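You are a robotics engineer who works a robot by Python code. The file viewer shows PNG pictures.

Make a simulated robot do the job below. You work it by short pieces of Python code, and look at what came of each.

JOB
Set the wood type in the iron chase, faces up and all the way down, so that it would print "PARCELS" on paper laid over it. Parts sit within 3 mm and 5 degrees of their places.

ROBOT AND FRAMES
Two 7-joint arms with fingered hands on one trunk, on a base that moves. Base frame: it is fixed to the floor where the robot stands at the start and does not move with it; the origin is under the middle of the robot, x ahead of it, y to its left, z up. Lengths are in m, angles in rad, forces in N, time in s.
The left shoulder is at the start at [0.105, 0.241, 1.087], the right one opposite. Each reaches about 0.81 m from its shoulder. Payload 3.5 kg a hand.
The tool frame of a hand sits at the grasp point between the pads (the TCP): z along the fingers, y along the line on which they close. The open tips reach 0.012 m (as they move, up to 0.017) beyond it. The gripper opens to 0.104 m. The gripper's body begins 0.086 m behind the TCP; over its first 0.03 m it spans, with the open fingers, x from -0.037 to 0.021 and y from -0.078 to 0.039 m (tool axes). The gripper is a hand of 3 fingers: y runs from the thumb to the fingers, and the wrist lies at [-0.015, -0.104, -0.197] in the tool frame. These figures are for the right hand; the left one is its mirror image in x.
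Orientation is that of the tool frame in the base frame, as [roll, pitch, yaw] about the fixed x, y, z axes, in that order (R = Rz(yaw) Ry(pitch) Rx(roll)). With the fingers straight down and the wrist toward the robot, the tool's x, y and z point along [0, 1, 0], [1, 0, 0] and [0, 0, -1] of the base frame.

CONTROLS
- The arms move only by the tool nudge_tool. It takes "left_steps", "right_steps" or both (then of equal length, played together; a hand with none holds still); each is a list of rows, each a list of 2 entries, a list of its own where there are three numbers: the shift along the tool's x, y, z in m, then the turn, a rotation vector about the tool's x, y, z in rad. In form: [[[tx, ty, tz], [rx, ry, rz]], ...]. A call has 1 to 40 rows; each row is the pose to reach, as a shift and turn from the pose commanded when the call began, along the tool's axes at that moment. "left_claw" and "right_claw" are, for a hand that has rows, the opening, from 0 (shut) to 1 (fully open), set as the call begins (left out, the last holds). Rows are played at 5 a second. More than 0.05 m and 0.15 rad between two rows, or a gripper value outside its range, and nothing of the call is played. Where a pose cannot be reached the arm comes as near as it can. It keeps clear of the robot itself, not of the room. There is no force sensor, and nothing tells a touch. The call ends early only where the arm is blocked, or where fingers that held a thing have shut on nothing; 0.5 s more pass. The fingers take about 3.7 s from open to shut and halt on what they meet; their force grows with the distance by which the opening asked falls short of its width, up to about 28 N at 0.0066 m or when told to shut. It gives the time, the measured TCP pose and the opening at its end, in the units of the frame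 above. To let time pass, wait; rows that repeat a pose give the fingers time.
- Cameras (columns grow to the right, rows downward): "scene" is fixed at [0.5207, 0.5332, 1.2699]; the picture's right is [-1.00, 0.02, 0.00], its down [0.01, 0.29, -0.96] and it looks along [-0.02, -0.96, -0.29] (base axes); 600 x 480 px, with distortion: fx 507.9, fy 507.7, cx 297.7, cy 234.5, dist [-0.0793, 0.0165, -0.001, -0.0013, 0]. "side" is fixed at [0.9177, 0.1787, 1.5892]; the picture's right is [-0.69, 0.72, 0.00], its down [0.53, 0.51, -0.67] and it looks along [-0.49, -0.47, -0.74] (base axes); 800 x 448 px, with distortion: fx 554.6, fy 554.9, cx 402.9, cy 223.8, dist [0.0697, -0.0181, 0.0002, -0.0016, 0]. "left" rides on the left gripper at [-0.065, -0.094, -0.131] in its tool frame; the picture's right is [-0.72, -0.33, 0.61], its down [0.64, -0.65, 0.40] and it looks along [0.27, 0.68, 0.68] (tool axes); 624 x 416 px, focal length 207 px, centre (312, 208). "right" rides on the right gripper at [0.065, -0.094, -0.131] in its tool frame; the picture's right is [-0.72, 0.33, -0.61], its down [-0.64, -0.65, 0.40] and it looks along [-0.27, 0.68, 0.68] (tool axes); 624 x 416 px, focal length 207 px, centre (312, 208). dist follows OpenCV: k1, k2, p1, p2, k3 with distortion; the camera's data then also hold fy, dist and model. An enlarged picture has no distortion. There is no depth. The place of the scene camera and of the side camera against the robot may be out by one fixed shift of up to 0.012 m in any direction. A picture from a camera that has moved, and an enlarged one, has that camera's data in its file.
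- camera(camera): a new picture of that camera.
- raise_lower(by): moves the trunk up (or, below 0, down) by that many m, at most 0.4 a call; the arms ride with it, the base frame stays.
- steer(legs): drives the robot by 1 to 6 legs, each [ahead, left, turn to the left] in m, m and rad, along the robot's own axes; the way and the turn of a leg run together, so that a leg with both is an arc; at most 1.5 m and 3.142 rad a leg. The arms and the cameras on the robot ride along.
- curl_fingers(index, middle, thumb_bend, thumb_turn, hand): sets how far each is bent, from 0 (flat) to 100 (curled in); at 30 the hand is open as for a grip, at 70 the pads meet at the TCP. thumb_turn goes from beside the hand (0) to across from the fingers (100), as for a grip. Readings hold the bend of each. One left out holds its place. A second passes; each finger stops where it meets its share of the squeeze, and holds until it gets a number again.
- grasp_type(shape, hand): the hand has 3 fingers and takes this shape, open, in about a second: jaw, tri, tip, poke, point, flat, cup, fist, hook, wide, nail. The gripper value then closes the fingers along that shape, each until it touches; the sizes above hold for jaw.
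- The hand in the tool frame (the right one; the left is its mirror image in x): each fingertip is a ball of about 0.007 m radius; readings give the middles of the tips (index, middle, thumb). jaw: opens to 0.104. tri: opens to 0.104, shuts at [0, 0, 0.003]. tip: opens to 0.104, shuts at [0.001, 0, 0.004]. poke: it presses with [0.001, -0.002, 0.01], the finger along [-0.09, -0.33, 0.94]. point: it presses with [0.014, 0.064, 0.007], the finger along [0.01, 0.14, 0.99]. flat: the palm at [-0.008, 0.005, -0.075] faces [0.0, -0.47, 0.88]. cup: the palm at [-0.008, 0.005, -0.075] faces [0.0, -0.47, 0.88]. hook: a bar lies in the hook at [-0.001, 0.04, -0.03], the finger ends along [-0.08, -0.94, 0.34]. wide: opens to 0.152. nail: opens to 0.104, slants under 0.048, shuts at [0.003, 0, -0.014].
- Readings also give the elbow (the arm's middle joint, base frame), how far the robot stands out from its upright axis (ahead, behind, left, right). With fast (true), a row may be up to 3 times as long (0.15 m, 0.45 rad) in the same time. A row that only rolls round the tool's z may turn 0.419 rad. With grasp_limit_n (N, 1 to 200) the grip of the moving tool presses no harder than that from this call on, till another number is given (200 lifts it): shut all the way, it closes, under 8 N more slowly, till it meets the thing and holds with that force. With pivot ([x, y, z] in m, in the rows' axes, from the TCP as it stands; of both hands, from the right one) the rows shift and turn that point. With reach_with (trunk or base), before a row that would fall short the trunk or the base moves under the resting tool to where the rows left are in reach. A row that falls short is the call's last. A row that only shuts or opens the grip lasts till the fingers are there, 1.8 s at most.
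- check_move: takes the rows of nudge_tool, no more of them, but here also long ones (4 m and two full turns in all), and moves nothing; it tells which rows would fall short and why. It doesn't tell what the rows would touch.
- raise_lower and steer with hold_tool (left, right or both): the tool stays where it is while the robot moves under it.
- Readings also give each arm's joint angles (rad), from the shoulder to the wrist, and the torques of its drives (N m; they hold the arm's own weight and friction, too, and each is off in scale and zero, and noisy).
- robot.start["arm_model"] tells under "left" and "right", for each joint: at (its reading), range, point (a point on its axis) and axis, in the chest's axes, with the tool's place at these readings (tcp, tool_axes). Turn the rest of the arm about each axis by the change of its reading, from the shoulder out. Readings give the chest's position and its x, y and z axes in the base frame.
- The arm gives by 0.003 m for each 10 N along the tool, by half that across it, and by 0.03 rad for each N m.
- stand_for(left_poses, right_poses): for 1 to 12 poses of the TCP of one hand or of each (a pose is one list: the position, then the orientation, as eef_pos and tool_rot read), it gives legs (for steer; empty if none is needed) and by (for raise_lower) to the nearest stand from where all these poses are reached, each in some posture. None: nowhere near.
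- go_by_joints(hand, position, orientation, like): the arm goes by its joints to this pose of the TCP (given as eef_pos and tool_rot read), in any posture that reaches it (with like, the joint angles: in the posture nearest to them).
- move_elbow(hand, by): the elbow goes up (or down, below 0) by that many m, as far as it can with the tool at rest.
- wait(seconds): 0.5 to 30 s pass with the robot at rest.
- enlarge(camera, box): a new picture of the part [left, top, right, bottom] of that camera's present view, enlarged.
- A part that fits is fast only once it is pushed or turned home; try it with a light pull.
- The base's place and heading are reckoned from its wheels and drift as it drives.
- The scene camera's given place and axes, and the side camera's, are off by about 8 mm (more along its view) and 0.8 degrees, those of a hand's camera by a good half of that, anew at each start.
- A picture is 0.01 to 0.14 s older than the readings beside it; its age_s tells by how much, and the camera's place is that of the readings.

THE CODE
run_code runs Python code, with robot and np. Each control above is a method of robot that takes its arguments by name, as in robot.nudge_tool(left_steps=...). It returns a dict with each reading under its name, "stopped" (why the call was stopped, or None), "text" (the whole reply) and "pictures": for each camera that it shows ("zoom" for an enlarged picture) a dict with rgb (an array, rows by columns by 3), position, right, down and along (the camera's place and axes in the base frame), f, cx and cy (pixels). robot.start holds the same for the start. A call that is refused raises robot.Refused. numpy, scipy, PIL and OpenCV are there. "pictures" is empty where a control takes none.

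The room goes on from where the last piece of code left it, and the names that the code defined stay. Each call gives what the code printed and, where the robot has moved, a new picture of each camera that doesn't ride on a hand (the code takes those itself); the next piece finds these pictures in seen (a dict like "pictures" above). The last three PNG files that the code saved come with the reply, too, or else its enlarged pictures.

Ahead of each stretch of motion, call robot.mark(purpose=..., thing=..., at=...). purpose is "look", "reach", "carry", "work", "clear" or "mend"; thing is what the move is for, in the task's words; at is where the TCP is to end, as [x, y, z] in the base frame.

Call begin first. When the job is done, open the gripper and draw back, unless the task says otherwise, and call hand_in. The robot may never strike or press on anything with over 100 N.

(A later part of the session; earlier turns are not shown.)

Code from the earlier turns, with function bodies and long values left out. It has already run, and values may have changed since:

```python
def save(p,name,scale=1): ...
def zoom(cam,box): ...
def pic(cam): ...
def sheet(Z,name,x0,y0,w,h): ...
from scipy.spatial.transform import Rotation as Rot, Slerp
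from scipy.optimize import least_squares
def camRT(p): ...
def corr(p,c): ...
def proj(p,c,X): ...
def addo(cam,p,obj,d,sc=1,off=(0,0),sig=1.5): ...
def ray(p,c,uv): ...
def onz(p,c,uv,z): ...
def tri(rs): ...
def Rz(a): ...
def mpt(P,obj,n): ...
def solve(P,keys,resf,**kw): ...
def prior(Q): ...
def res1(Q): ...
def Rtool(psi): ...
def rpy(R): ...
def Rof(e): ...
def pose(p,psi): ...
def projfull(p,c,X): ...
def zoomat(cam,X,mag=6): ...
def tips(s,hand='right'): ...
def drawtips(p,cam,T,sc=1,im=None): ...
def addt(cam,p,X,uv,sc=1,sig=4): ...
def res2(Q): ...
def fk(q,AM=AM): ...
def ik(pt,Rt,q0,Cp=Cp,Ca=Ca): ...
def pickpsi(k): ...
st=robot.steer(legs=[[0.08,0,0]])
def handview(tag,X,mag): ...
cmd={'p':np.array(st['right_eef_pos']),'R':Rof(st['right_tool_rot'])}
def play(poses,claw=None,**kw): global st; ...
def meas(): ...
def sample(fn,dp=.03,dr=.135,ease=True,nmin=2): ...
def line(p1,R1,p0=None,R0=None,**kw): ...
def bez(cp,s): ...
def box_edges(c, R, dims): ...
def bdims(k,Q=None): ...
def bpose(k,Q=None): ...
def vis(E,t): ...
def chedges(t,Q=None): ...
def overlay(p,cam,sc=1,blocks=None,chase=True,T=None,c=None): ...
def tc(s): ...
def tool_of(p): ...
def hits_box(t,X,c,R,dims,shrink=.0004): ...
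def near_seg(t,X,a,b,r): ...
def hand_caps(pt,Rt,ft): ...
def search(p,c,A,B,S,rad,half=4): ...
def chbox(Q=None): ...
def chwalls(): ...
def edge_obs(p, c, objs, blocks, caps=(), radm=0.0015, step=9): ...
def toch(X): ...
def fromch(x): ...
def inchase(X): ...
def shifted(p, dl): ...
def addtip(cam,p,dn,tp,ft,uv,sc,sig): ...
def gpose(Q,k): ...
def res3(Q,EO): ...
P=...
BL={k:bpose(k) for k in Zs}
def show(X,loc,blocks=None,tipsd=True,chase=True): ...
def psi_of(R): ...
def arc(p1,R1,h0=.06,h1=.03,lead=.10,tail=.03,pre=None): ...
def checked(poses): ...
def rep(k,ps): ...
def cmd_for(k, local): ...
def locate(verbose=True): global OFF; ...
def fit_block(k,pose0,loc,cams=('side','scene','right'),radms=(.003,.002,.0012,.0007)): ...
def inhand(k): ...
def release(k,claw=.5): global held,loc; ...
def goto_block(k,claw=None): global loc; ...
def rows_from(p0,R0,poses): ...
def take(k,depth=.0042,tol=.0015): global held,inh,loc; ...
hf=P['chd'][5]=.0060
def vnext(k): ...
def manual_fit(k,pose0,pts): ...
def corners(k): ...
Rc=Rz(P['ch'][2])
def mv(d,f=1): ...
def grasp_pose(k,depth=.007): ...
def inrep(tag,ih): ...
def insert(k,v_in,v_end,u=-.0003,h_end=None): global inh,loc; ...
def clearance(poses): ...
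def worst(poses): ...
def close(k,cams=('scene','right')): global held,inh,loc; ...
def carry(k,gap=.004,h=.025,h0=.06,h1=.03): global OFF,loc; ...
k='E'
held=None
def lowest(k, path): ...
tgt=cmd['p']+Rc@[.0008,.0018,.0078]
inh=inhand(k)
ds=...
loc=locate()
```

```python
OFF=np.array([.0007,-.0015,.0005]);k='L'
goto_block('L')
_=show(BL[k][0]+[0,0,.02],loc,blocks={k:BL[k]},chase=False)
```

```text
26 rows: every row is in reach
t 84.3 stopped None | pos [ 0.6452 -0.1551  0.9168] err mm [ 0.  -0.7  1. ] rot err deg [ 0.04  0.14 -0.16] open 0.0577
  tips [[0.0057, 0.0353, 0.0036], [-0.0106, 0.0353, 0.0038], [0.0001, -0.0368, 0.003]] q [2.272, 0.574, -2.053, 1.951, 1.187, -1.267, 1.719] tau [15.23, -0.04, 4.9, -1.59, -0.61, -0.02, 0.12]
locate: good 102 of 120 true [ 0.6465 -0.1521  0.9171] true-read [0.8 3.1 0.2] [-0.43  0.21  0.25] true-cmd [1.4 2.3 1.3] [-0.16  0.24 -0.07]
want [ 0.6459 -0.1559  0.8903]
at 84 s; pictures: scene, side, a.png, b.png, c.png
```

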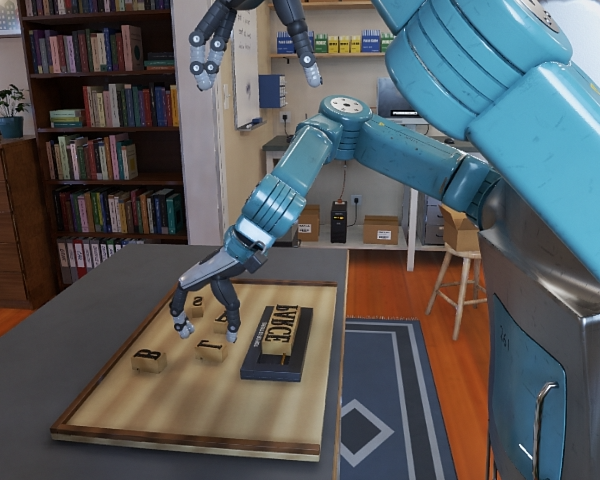

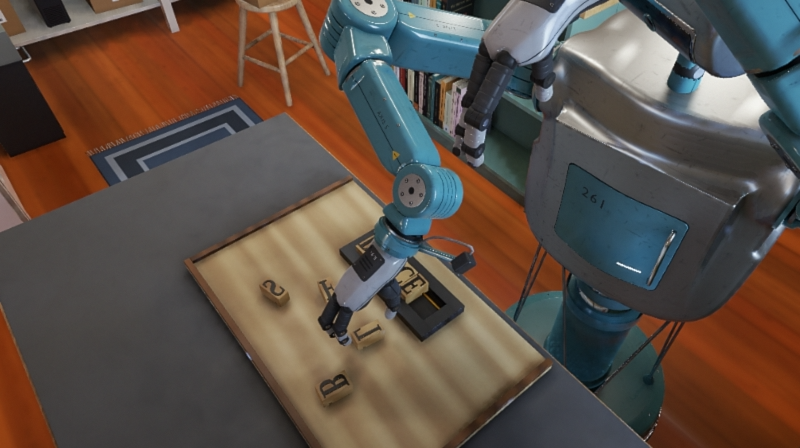

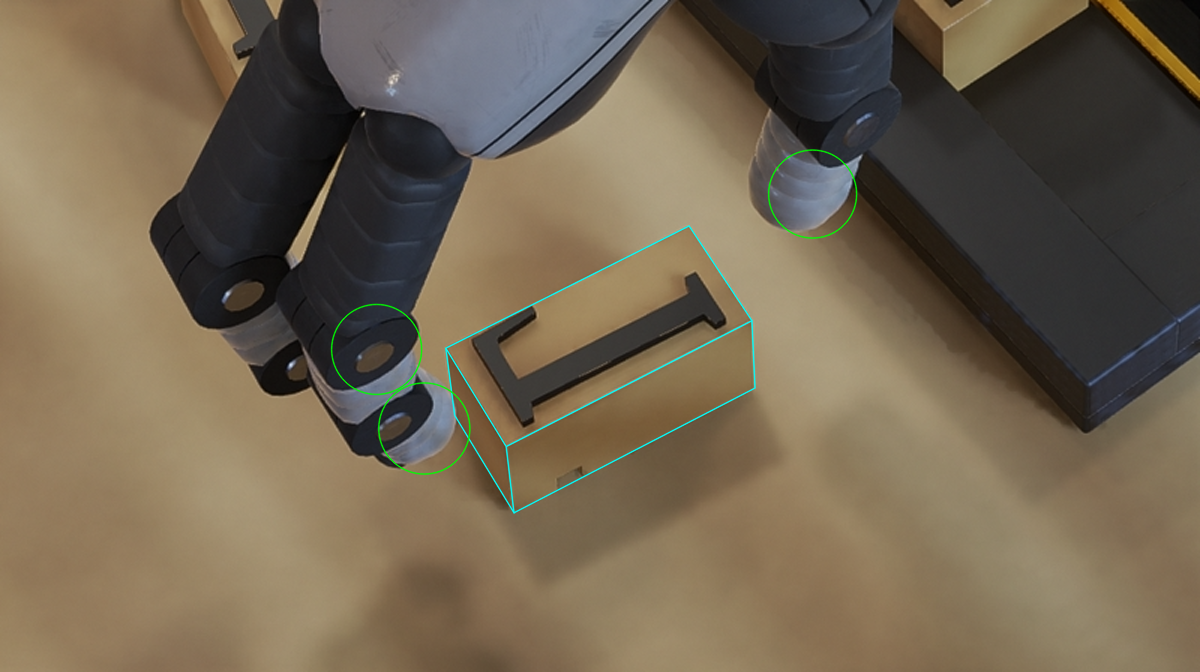

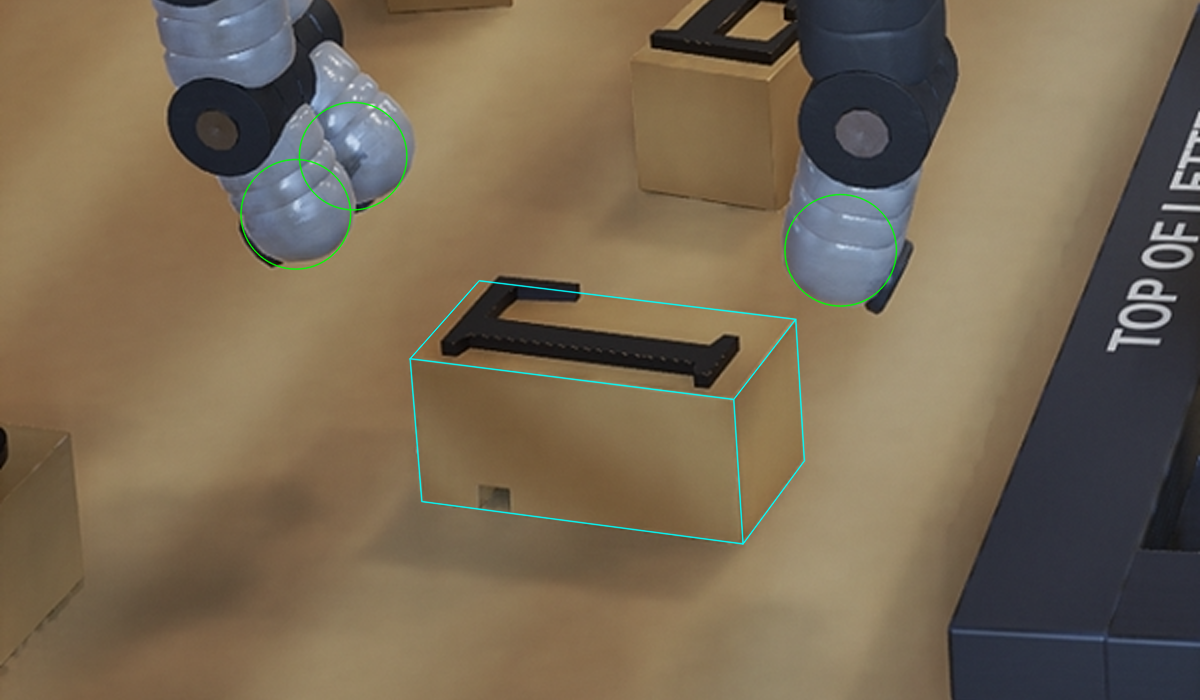

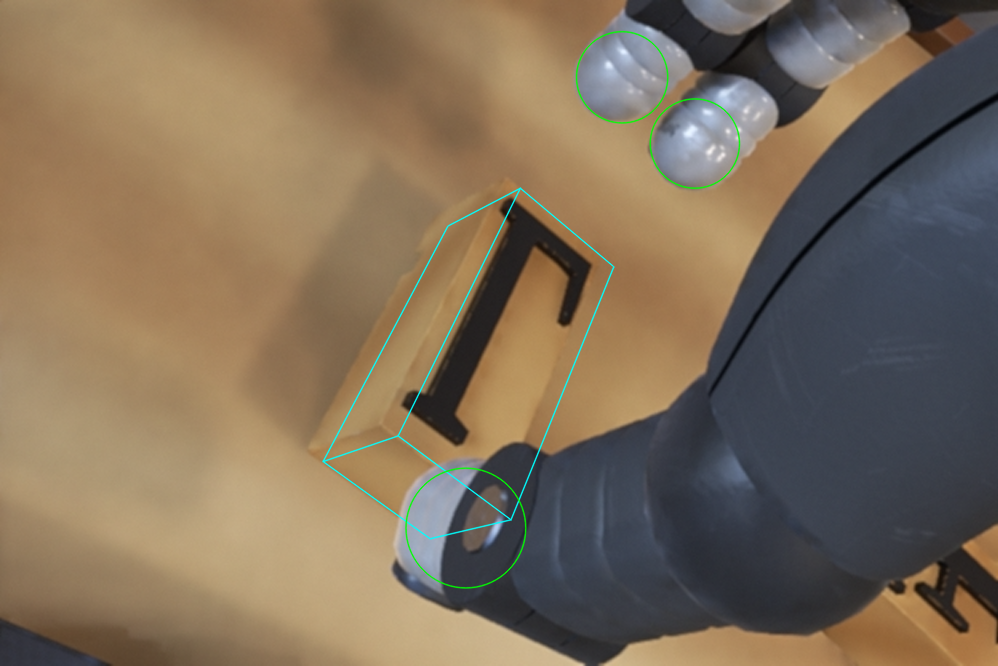

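```python
def locate(verbose=True):
    tiles=[zoom('right',[x,y,x+208,y+138.6]) for x in (0,208) for y in (0,138.6,277.3)]
    ref=tiles[-1]
    for t_ in tiles:
        for a in ('position','right','down','along'): t_[a]=ref[a]
    pt,Rt=tool_of(ref);B={k:v for k,v in BL.items() if k!=held};best=None
    d0=np.r_[cmd['p']+OFF-pt,Rot.from_matrix(cmd['R']@Rt.T).as_rotvec()];d1=np.r_[meas()[0]-pt,Rot.from_matrix(meas()[1]@Rt.T).as_rotvec()];scores=[]
    for dl,rads in ((d0,(.005,.003,.002,.001,.0008)),(d0,(.002,.0015,.001,.0008)),(d1,(.002,.0015,.001,.0008)),((d0+d1)/2,(.0012,.001,.0008))):
        for radm in rads:
            pp=pt+dl[:3];RR=Rot.from_rotvec(dl[3:]).as_matrix()@Rt
            caps=hand_caps(pp,RR,st['right_fingertips'])
            if held: caps.append((pp+RR@[0,-.015,.01],pp+RR@[0,.015,.01],.021))
            eos=[(t_,edge_obs(shifted(t_,dl),P['right'],[k for k in B if radm<.004 and not inchase(B[k][0])]+['ch'],B,caps,radm,step=7)) for t_ in tiles]
            dat=[]
            for t_,eo in eos:
                if not eo: continue
                G={k:(chbox() if k=='ch' else (*B[k],bdims(k))) for k in eo}
                dat.append((t_,np.vstack([G[k][0]+(U*G[k][2])@G[k][1].T for k,(U,_,_) in eo.items()]),np.vstack([e[1] for e in eo.values()]),np.vstack([e[2] for e in eo.values()])))
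            f=lambda d:np.concatenate([((proj(shifted(t_,d),P['right'],X)-UV)*N).sum(1) for t_,X,UV,N in dat]+[(d-d0)/np.array([.006]*3+[.012]*3)]*25)
            s=least_squares(f,dl.copy(),x_scale=.001,loss='soft_l1' if radm>.0015 else 'cauchy');dl=s.x
        score=(np.abs(s.fun[:-150])<.8).sum();scores.append(int(score))
        if best is None or score>best[0]: best=(score,dl,s)
    score,dl,s=best
    pp=pt+dl[:3];RR=Rot.from_rotvec(dl[3:]).as_matrix()@Rt
    if verbose: print('locate: good',scores,'of',len(s.fun)-150,'true',pp,'true-cmd',np.round((pp-cmd['p'])*1e3,1),np.round(np.degrees(Rot.from_matrix(RR@cmd['R'].T).as_rotvec()),2))
    return pp,RR,dl,tiles
loc=locate()
_=show(BL[k][0]+[0,0,.02],loc,blocks={k:BL[k]},chase=False)
```

```text
locate: good [103, 157, 157, 157] of 172 true [ 0.6462 -0.1558  0.916 ] true-cmd [ 1.  -1.4  0.2] [0.2  0.05 0.04]
at 84 s; pictures: a.png, b.png, c.png
```

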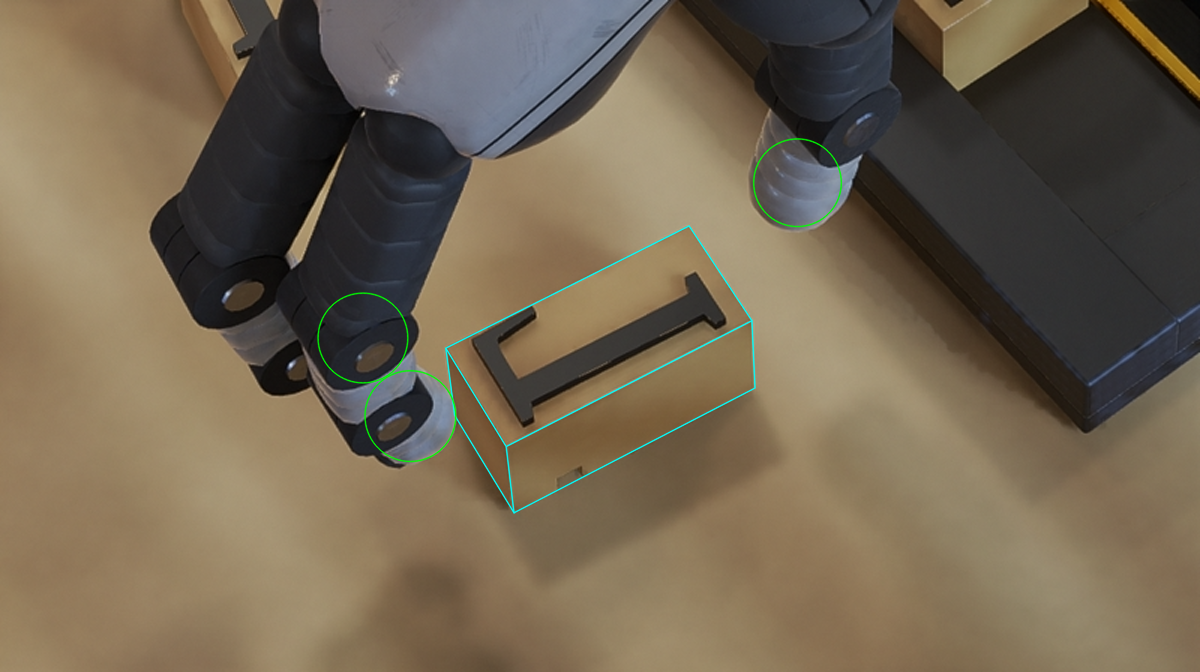

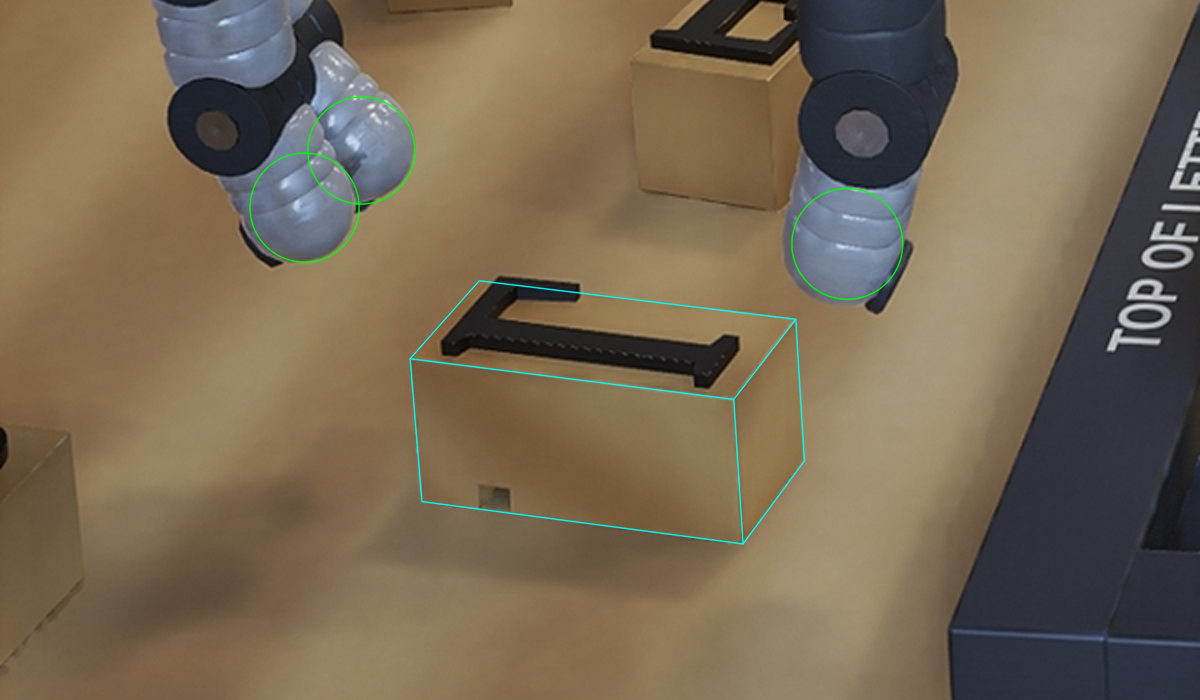

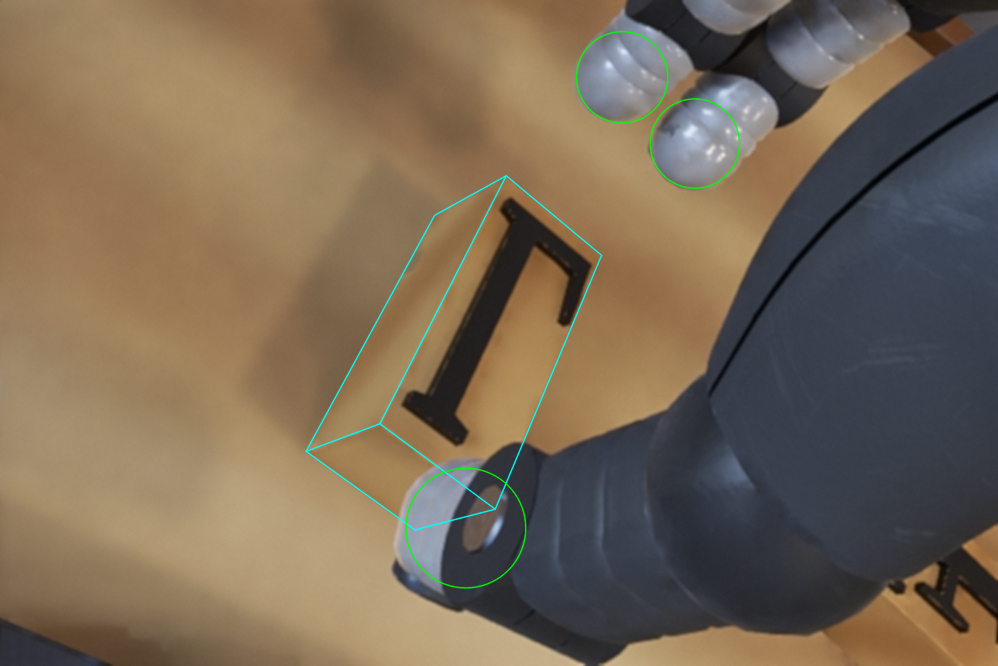

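```python
take('L',.0074,.0012)
_=show(BL[k][0]+[0,0,.01],loc,blocks={k:BL[k]},tipsd=False,chase=False)
```

```text
t 85.4 stopped None | pos [ 0.6454 -0.1559  0.8893] err mm [ 0.5 -1.4 -0.4] rot err deg [-0.01 -0.03  0.01] open 0.0577
  tips [[0.0057, 0.0353, 0.0036], [-0.0106, 0.0353, 0.0038], [0.0001, -0.0368, 0.003]] q [2.217, 0.571, -2.072, 1.955, 1.119, -1.248, 1.761] tau [15.28, -0.84, 4.71, -1.83, -0.55, -0.05, 0.18]
locate: good [165, 164, 164, 164] of 188 true [ 0.6462 -0.156   0.8902] true-cmd [ 1.3 -1.5  0.4] [0.25 0.04 0.15]
grasp error (tool axes, mm) [-0.   0.3 -0.3]
t 86.7 stopped None | pos [ 0.6456 -0.156   0.8896] err mm [ 0.7 -1.5 -0.1] rot err deg [-0.01 -0.03  0.01] open 0.039
  tips [[0.0064, 0.0257, 0.004], [-0.0107, 0.0274, 0.0037], [-0.0003, -0.0276, 0.0029]] q [2.217, 0.571, -2.072, 1.955, 1.119, -1.25, 1.759] tau [15.39, -0.29, 4.83, -1.64, -0.55, -0.1, 0.13]
fit L n [('scene', 84), ('right', 84)] med 0.44 moved mm [0.3 0.1 0.3] deg [ 0.9  0.3 -0.1]
L in hand mm [-2.15 -1.08  3.17] rot [0.4 0.5 0.2]
at 87 s; pictures: scene, side, a.png, b.png, c.png
```

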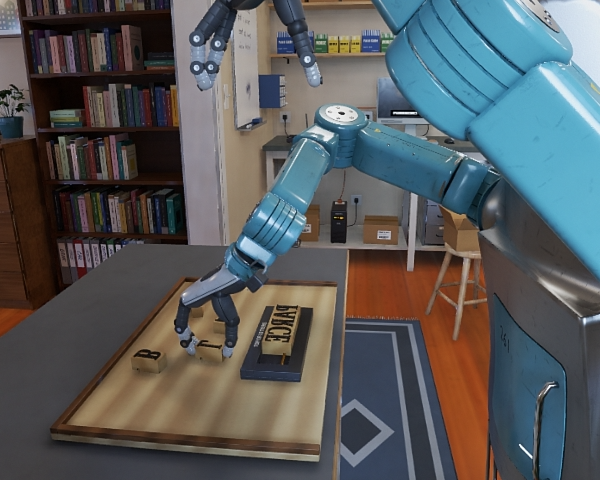

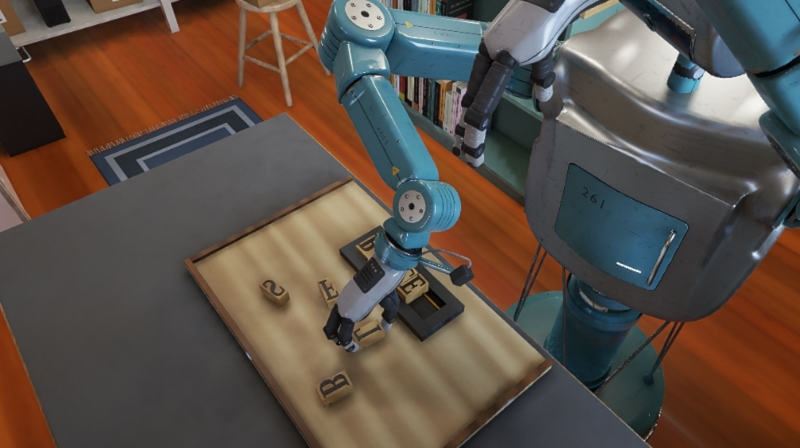

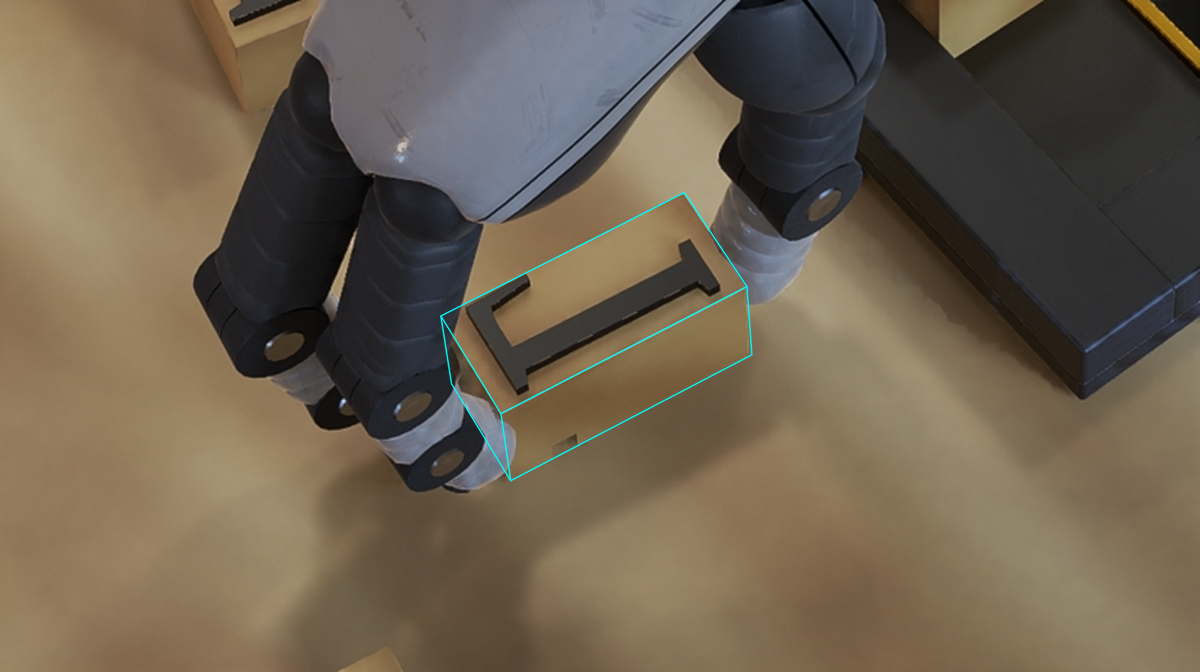

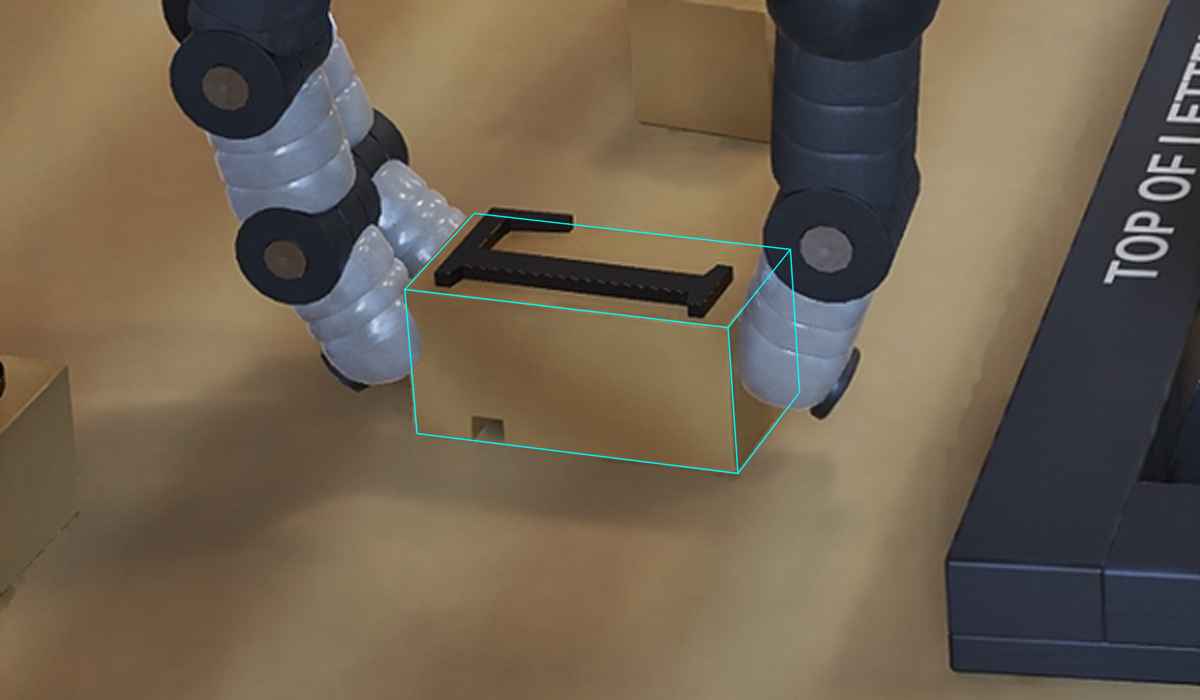

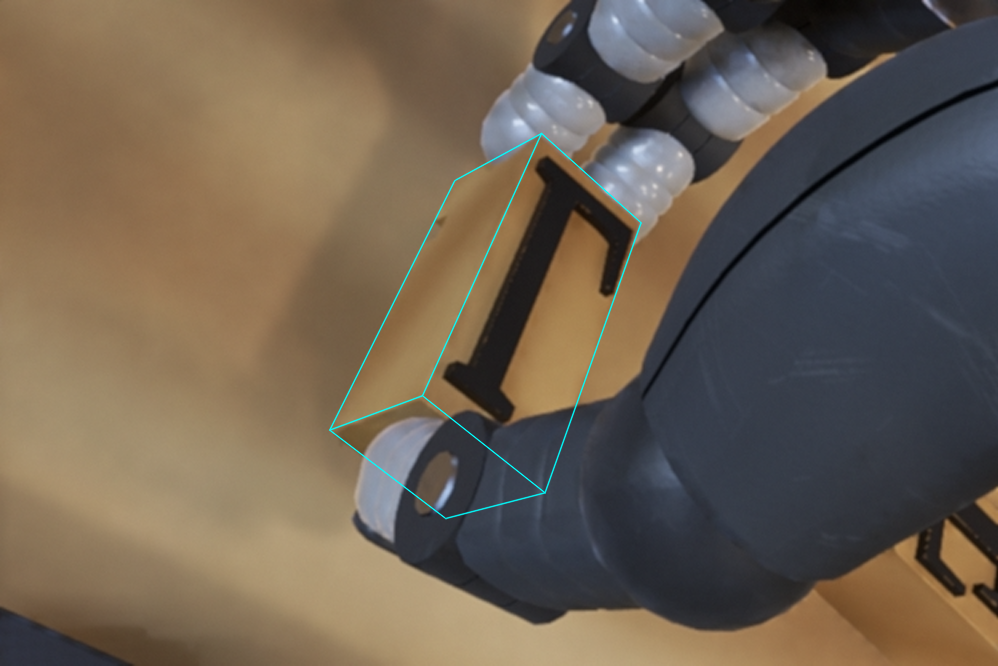

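```python
OFFC=np.array([.0004,-.0013,.0002])
carry('L',gap=.004,h=.024,h0=.06,h1=.035)
_=show(BL[k][0],loc,blocks={k:BL[k]},tipsd=False)
```

```text
26 rows: every row is in reach
t 92.3 stopped None | pos [ 0.5451 -0.1401  0.9211] err mm [ 0.5 -0.4  1.4] rot err deg [-0.09  0.22 -0.01] open 0.0385
  tips [[0.0064, 0.0257, 0.004], [-0.0106, 0.0267, 0.0042], [0.0, -0.0289, 0.0033]] q [1.909, 0.456, -1.627, 1.4, 2.258, -1.868, -1.988] tau [16.69, 0.27, 4.71, -0.75, 0.29, -0.28, 0.16]
locate: good [211, 211, 211, 211] of 218 true [ 0.5452 -0.1408  0.9209] true-cmd [ 0.6 -1.1  1.2] [-0.29  0.38  0.26]
fit L n [('side', 109), ('scene', 107), ('right', 90)] med 0.43 moved mm [ 0.3  0.2 -0.3] deg [1.2 0.5 0. ]
   L in chase frame: u 0.18  v 58.74 (48.38..69.10)  over floor 24.69 rot deg [1.  1.1 0.1]
L in hand mm [-2.47 -1.36  3.49] rot [-0.3 -0.6  0.2]
at 92 s; pictures: scene, side, a.png, b.png, c.png
```

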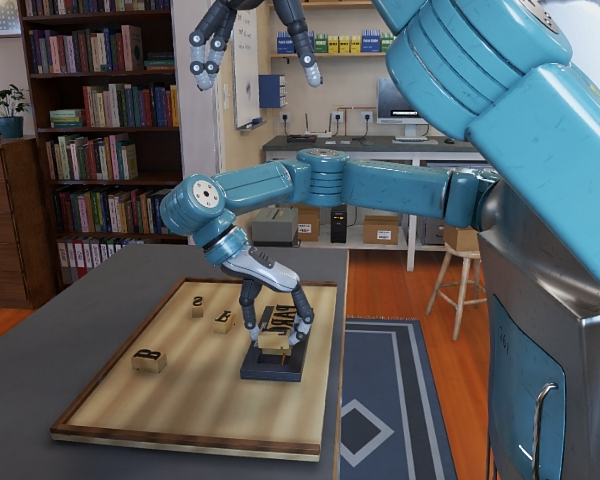

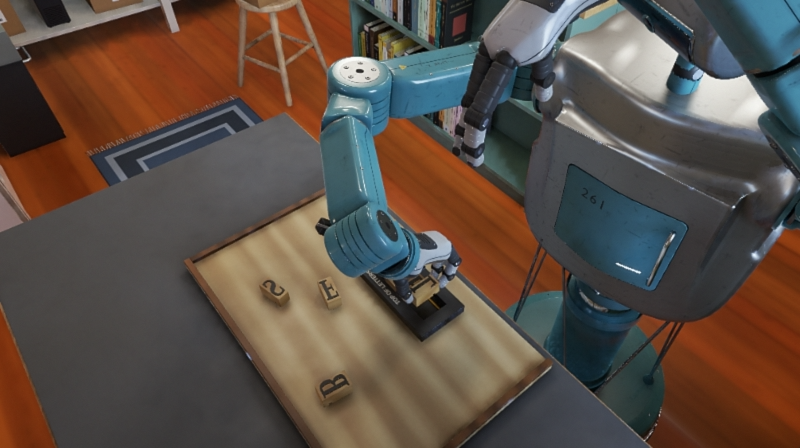

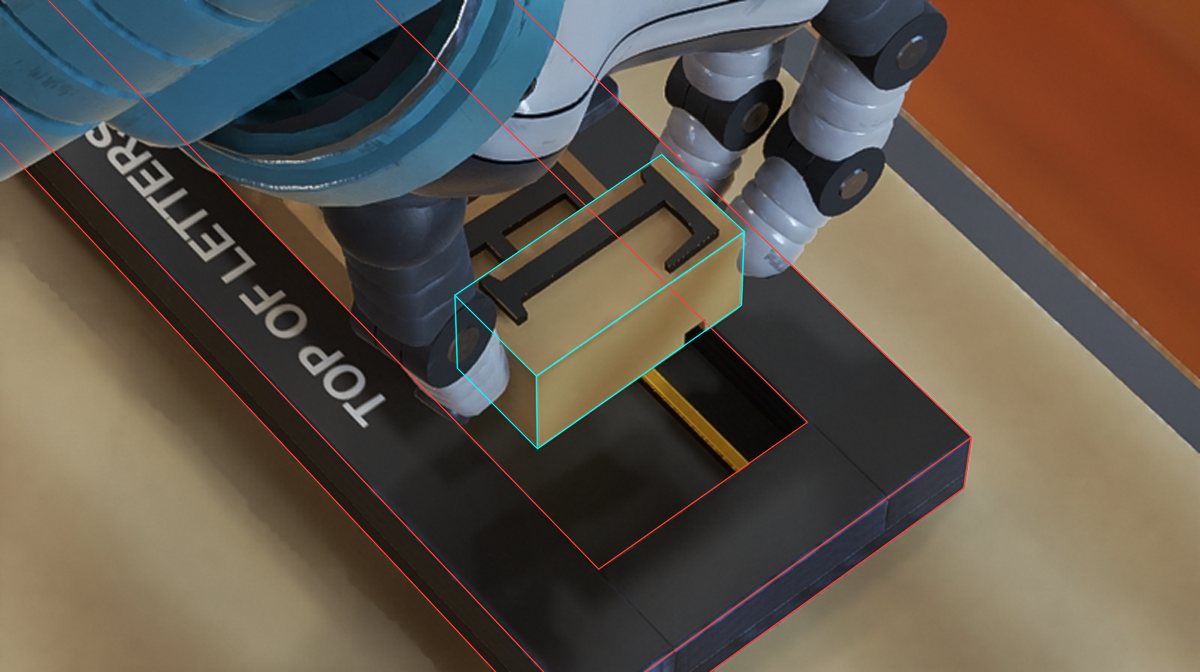

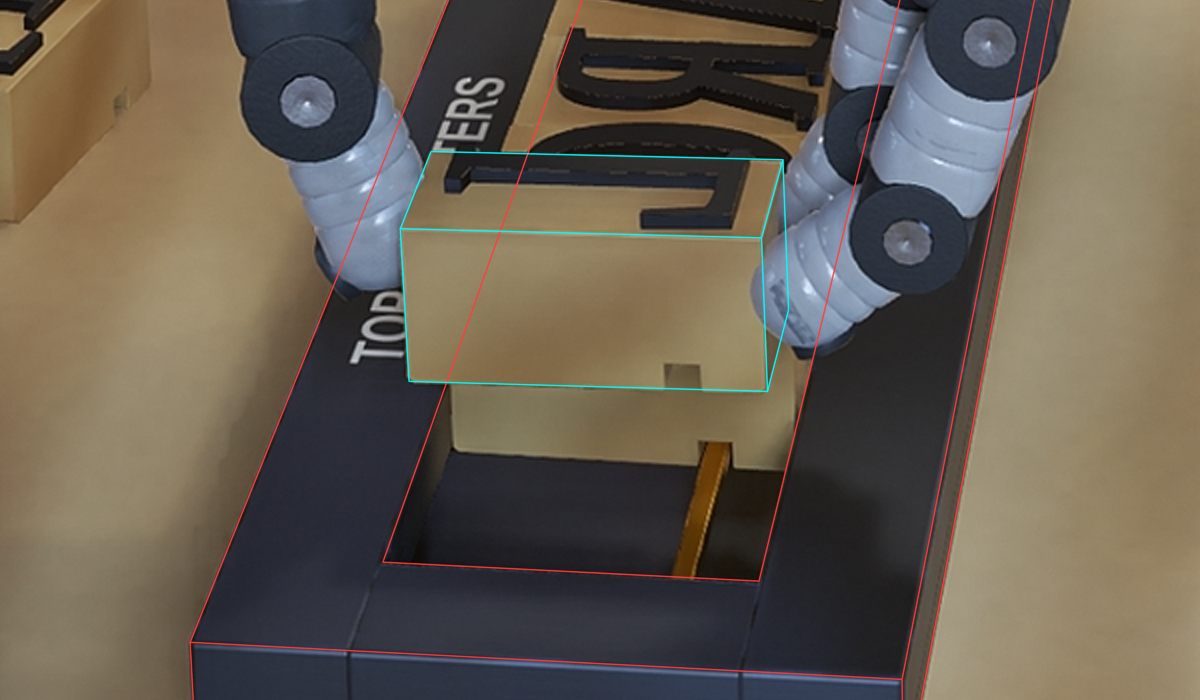

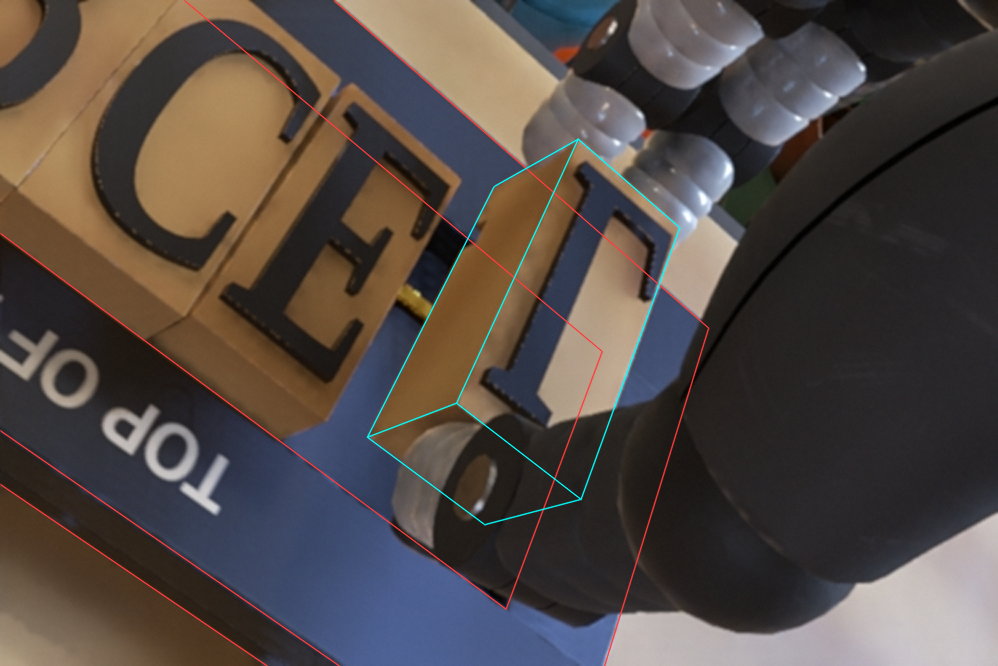

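```python
for j in 'CE': BL[j]=fit_block(j,BL[j],loc,('scene','right'),radms=(.0018,.0012,.0007))
corners('E')
_=show(BL['E'][0]+[0,0,.015],loc,blocks={j:BL[j] for j in 'CE'},tipsd=False,chase=False)
```

```text
fit C n [('right', 44)] med 0.05 moved mm [ 0.2 -0.   0.1] deg [ 0.1  0.3 -0.3]
   C in chase frame: u 0.26  v 8.26 (-4.59..21.11)  over floor 0.13 rot deg [ 0.3  0.7 -0.2]
fit E n [('scene', 36), ('right', 74)] med 0.28 moved mm [-0.3  1.  -0. ] deg [ 0.1  0.4 -1.5]
   E in chase frame: u -0.41  v 33.22 (21.86..44.57)  over floor -0.11 rot deg [ 0.9  0.7 -1.8]
{'bTL': [22.2, 43.9, -0.2], 'bTR': [21.5, 21.2, -0.6], 'bBL': [-22.3, 45.3, 0.4], 'bBR': [-23.0, 22.6, 0.0]}
{'tTL': [22.5, 43.5, 20.5], 'tTR': [21.8, 20.8, 20.2], 'tBL': [-22.0, 44.9, 21.1], 'tBR': [-22.8, 22.2, 20.8]}
at 92 s; pictures: a.png, b.png, c.png
```

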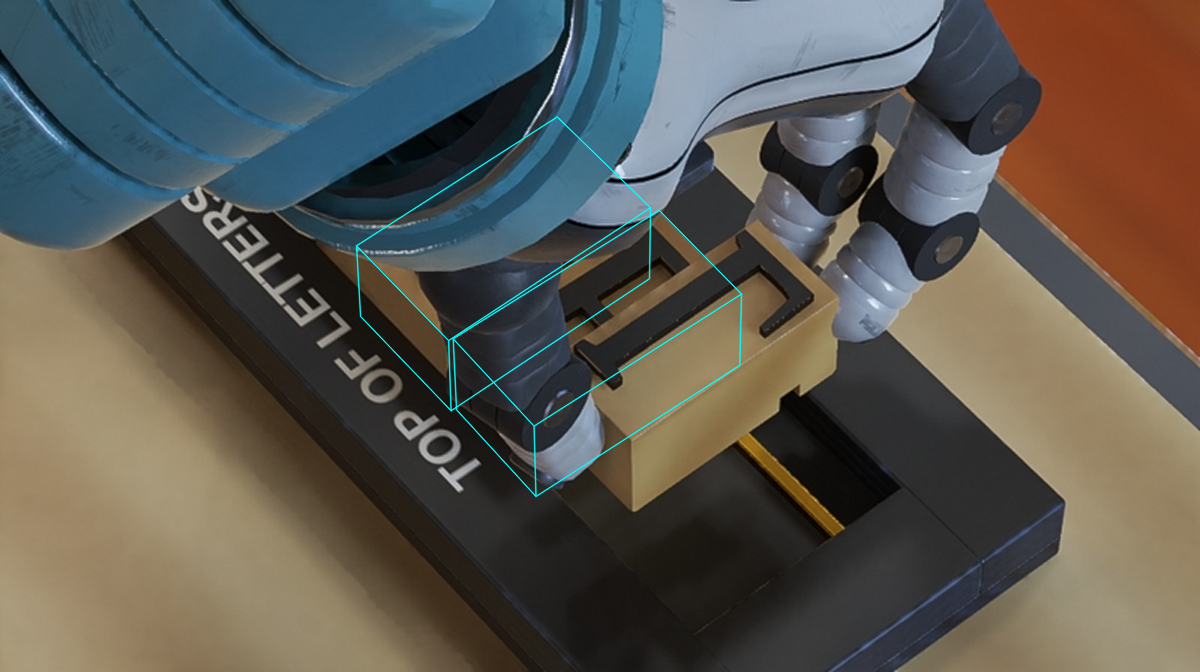

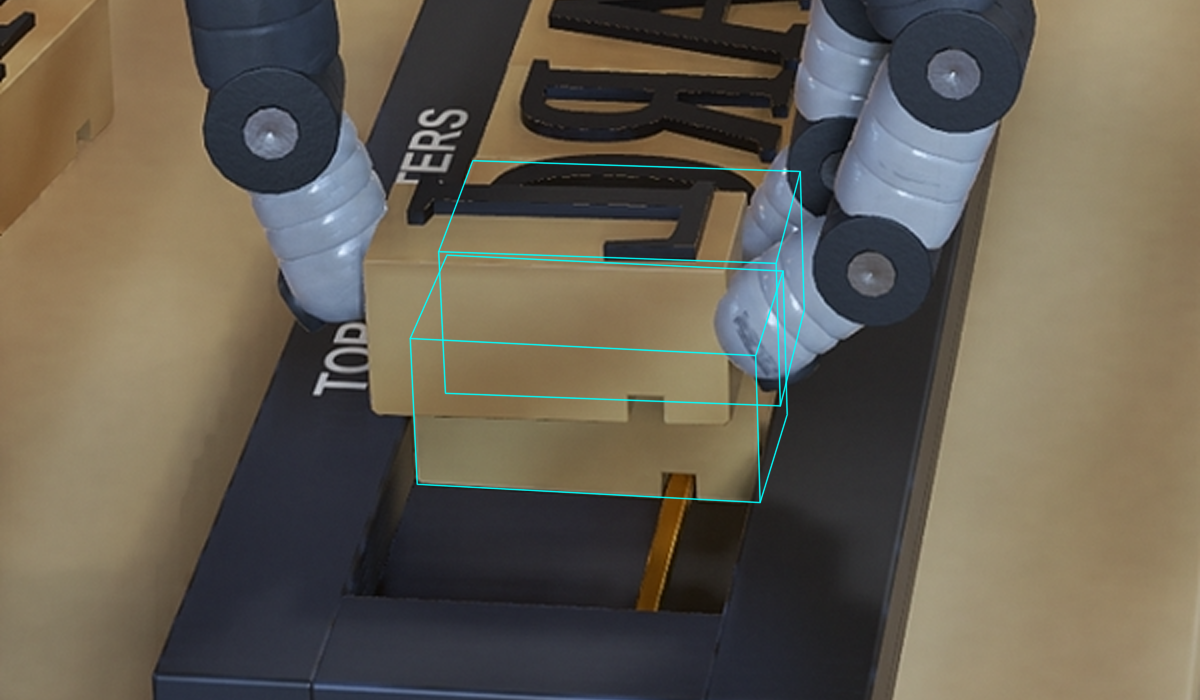

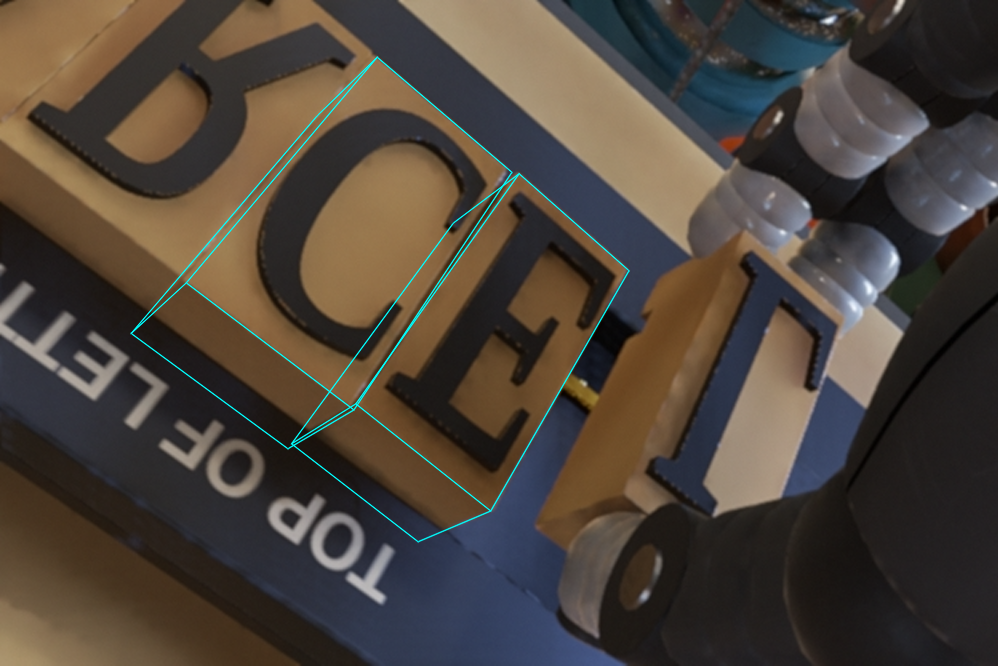

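```python
def refit(k,**kw):
    global loc
    loc=locate();BL[k]=fit_block(k,(loc[0]+loc[1]@inh[0],loc[1]@inh[1]),loc,**kw);inrep(k,inhand(k))
def approach(k,v_in,h=.012):
    global inh
    inh=inhand(k);p1,R1=cmd_for(k,[0,v_in,hf+h]);play(line(p1,R1,dp=.005,ease=False));refit(k,radms=(.002,.0012,.0007))
def enter(k,v_in,v_end,h_end=None):
    global inh
    inh=inhand(k);l=toch(BL[k][0])-[0,0,hf]
    if h_end is None: h_end=.0218-inh[0][2]
    hs=list(np.linspace(l[2],h_end,5)[1:]);vs=[v_in]*3+[v_in-min(.001,(v_in-v_end)/2)]
    m=int(np.ceil((vs[-1]-v_end)/.0015));vs+=list(np.linspace(vs[-1],v_end,m+1)[1:]);hs+=[h_end]*m
    play([(cmd['p']+Rc@(np.array([0,v,h])-l),cmd['R']) for v,h in zip(vs,hs)]);refit(k,radms=(.002,.0012,.0007));corners(k)
w=P['L'][3];approach('L',.0472+w/2)
assert abs(toch(BL['L'][0])[0])<.0012
enter('L',.0470+w/2,.0437+w/2)
_=show(BL[k][0],loc,blocks={k:BL[k]},tipsd=False,chase=False)
```

```text
t 93.2 stopped None | pos [ 0.5441 -0.1419  0.9072] err mm [ 0.1 -1.4  0.2] rot err deg [-0.25  0.14  0.1 ] open 0.0385
  tips [[0.0064, 0.0257, 0.004], [-0.0106, 0.0267, 0.0042], [0.0, -0.0289, 0.0033]] q [1.909, 0.459, -1.663, 1.426, 2.234, -1.827, -1.988] tau [17.1, -0.28, 4.89, -0.54, 0.32, -0.31, 0.18]
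locate: good [198, 198, 198, 198] of 230 true [ 0.5445 -0.1423  0.9076] true-cmd [ 0.5 -1.8  0.5] [-0.44  0.17  0.32]
fit L n [('side', 107), ('scene', 109), ('right', 57)] med 0.39 moved mm [0.1 0.1 0. ] deg [ 0.5 -0.  -0.1]
   L in chase frame: u 0.08  v 57.02 (46.66..67.38)  over floor 11.36 rot deg [ 0.4 -0.2 -0. ]
L in hand mm [-2.55 -1.41  3.47] rot [-0.3 -1.1  0.3]
t 94.6 stopped None | pos [ 0.5435 -0.1437  0.9001] err mm [-0.  -0.3  0.1] rot err deg [-0.21  0.02 -0.01] open 0.0385
  tips [[0.0064, 0.0257, 0.004], [-0.0106, 0.0267, 0.0042], [0.0, -0.0289, 0.0033]] q [1.895, 0.469, -1.665, 1.436, 2.222, -1.819, -1.993] tau [16.8, 0.35, 4.7, -0.57, 0.4, -0.4, 0.2]
locate: good [193, 193, 193, 193] of 231 true [ 0.5435 -0.145   0.9007] true-cmd [-0.1 -1.5  0.7] [-0.41  0.12  0.3 ]
fit L n [('side', 97), ('scene', 100), ('right', 51)] med 0.26 moved mm [ 0.1  0.2 -0.1] deg [ 0.4 -0.1 -0.1]
   L in chase frame: u -0.53  v 54.59 (44.23..64.95)  over floor 4.38 rot deg [ 0.9 -0.3 -0.1]
L in hand mm [-2.72 -1.46  3.6 ] rot [-0.3 -1.6  0.4]
{'bTL': [21.7, 64.9, 4.6], 'bTR': [21.7, 44.2, 4.3], 'bBL': [-22.8, 65.0, 4.4], 'bBR': [-22.8, 44.3, 4.1]}
{'tTL': [21.7, 64.6, 25.4], 'tTR': [21.6, 43.9, 25.1], 'tBL': [-22.9, 64.7, 25.2], 'tBR': [-22.9, 43.9, 24.9]}
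at 95 s; pictures: scene, side, a.png, b.png, c.png
```

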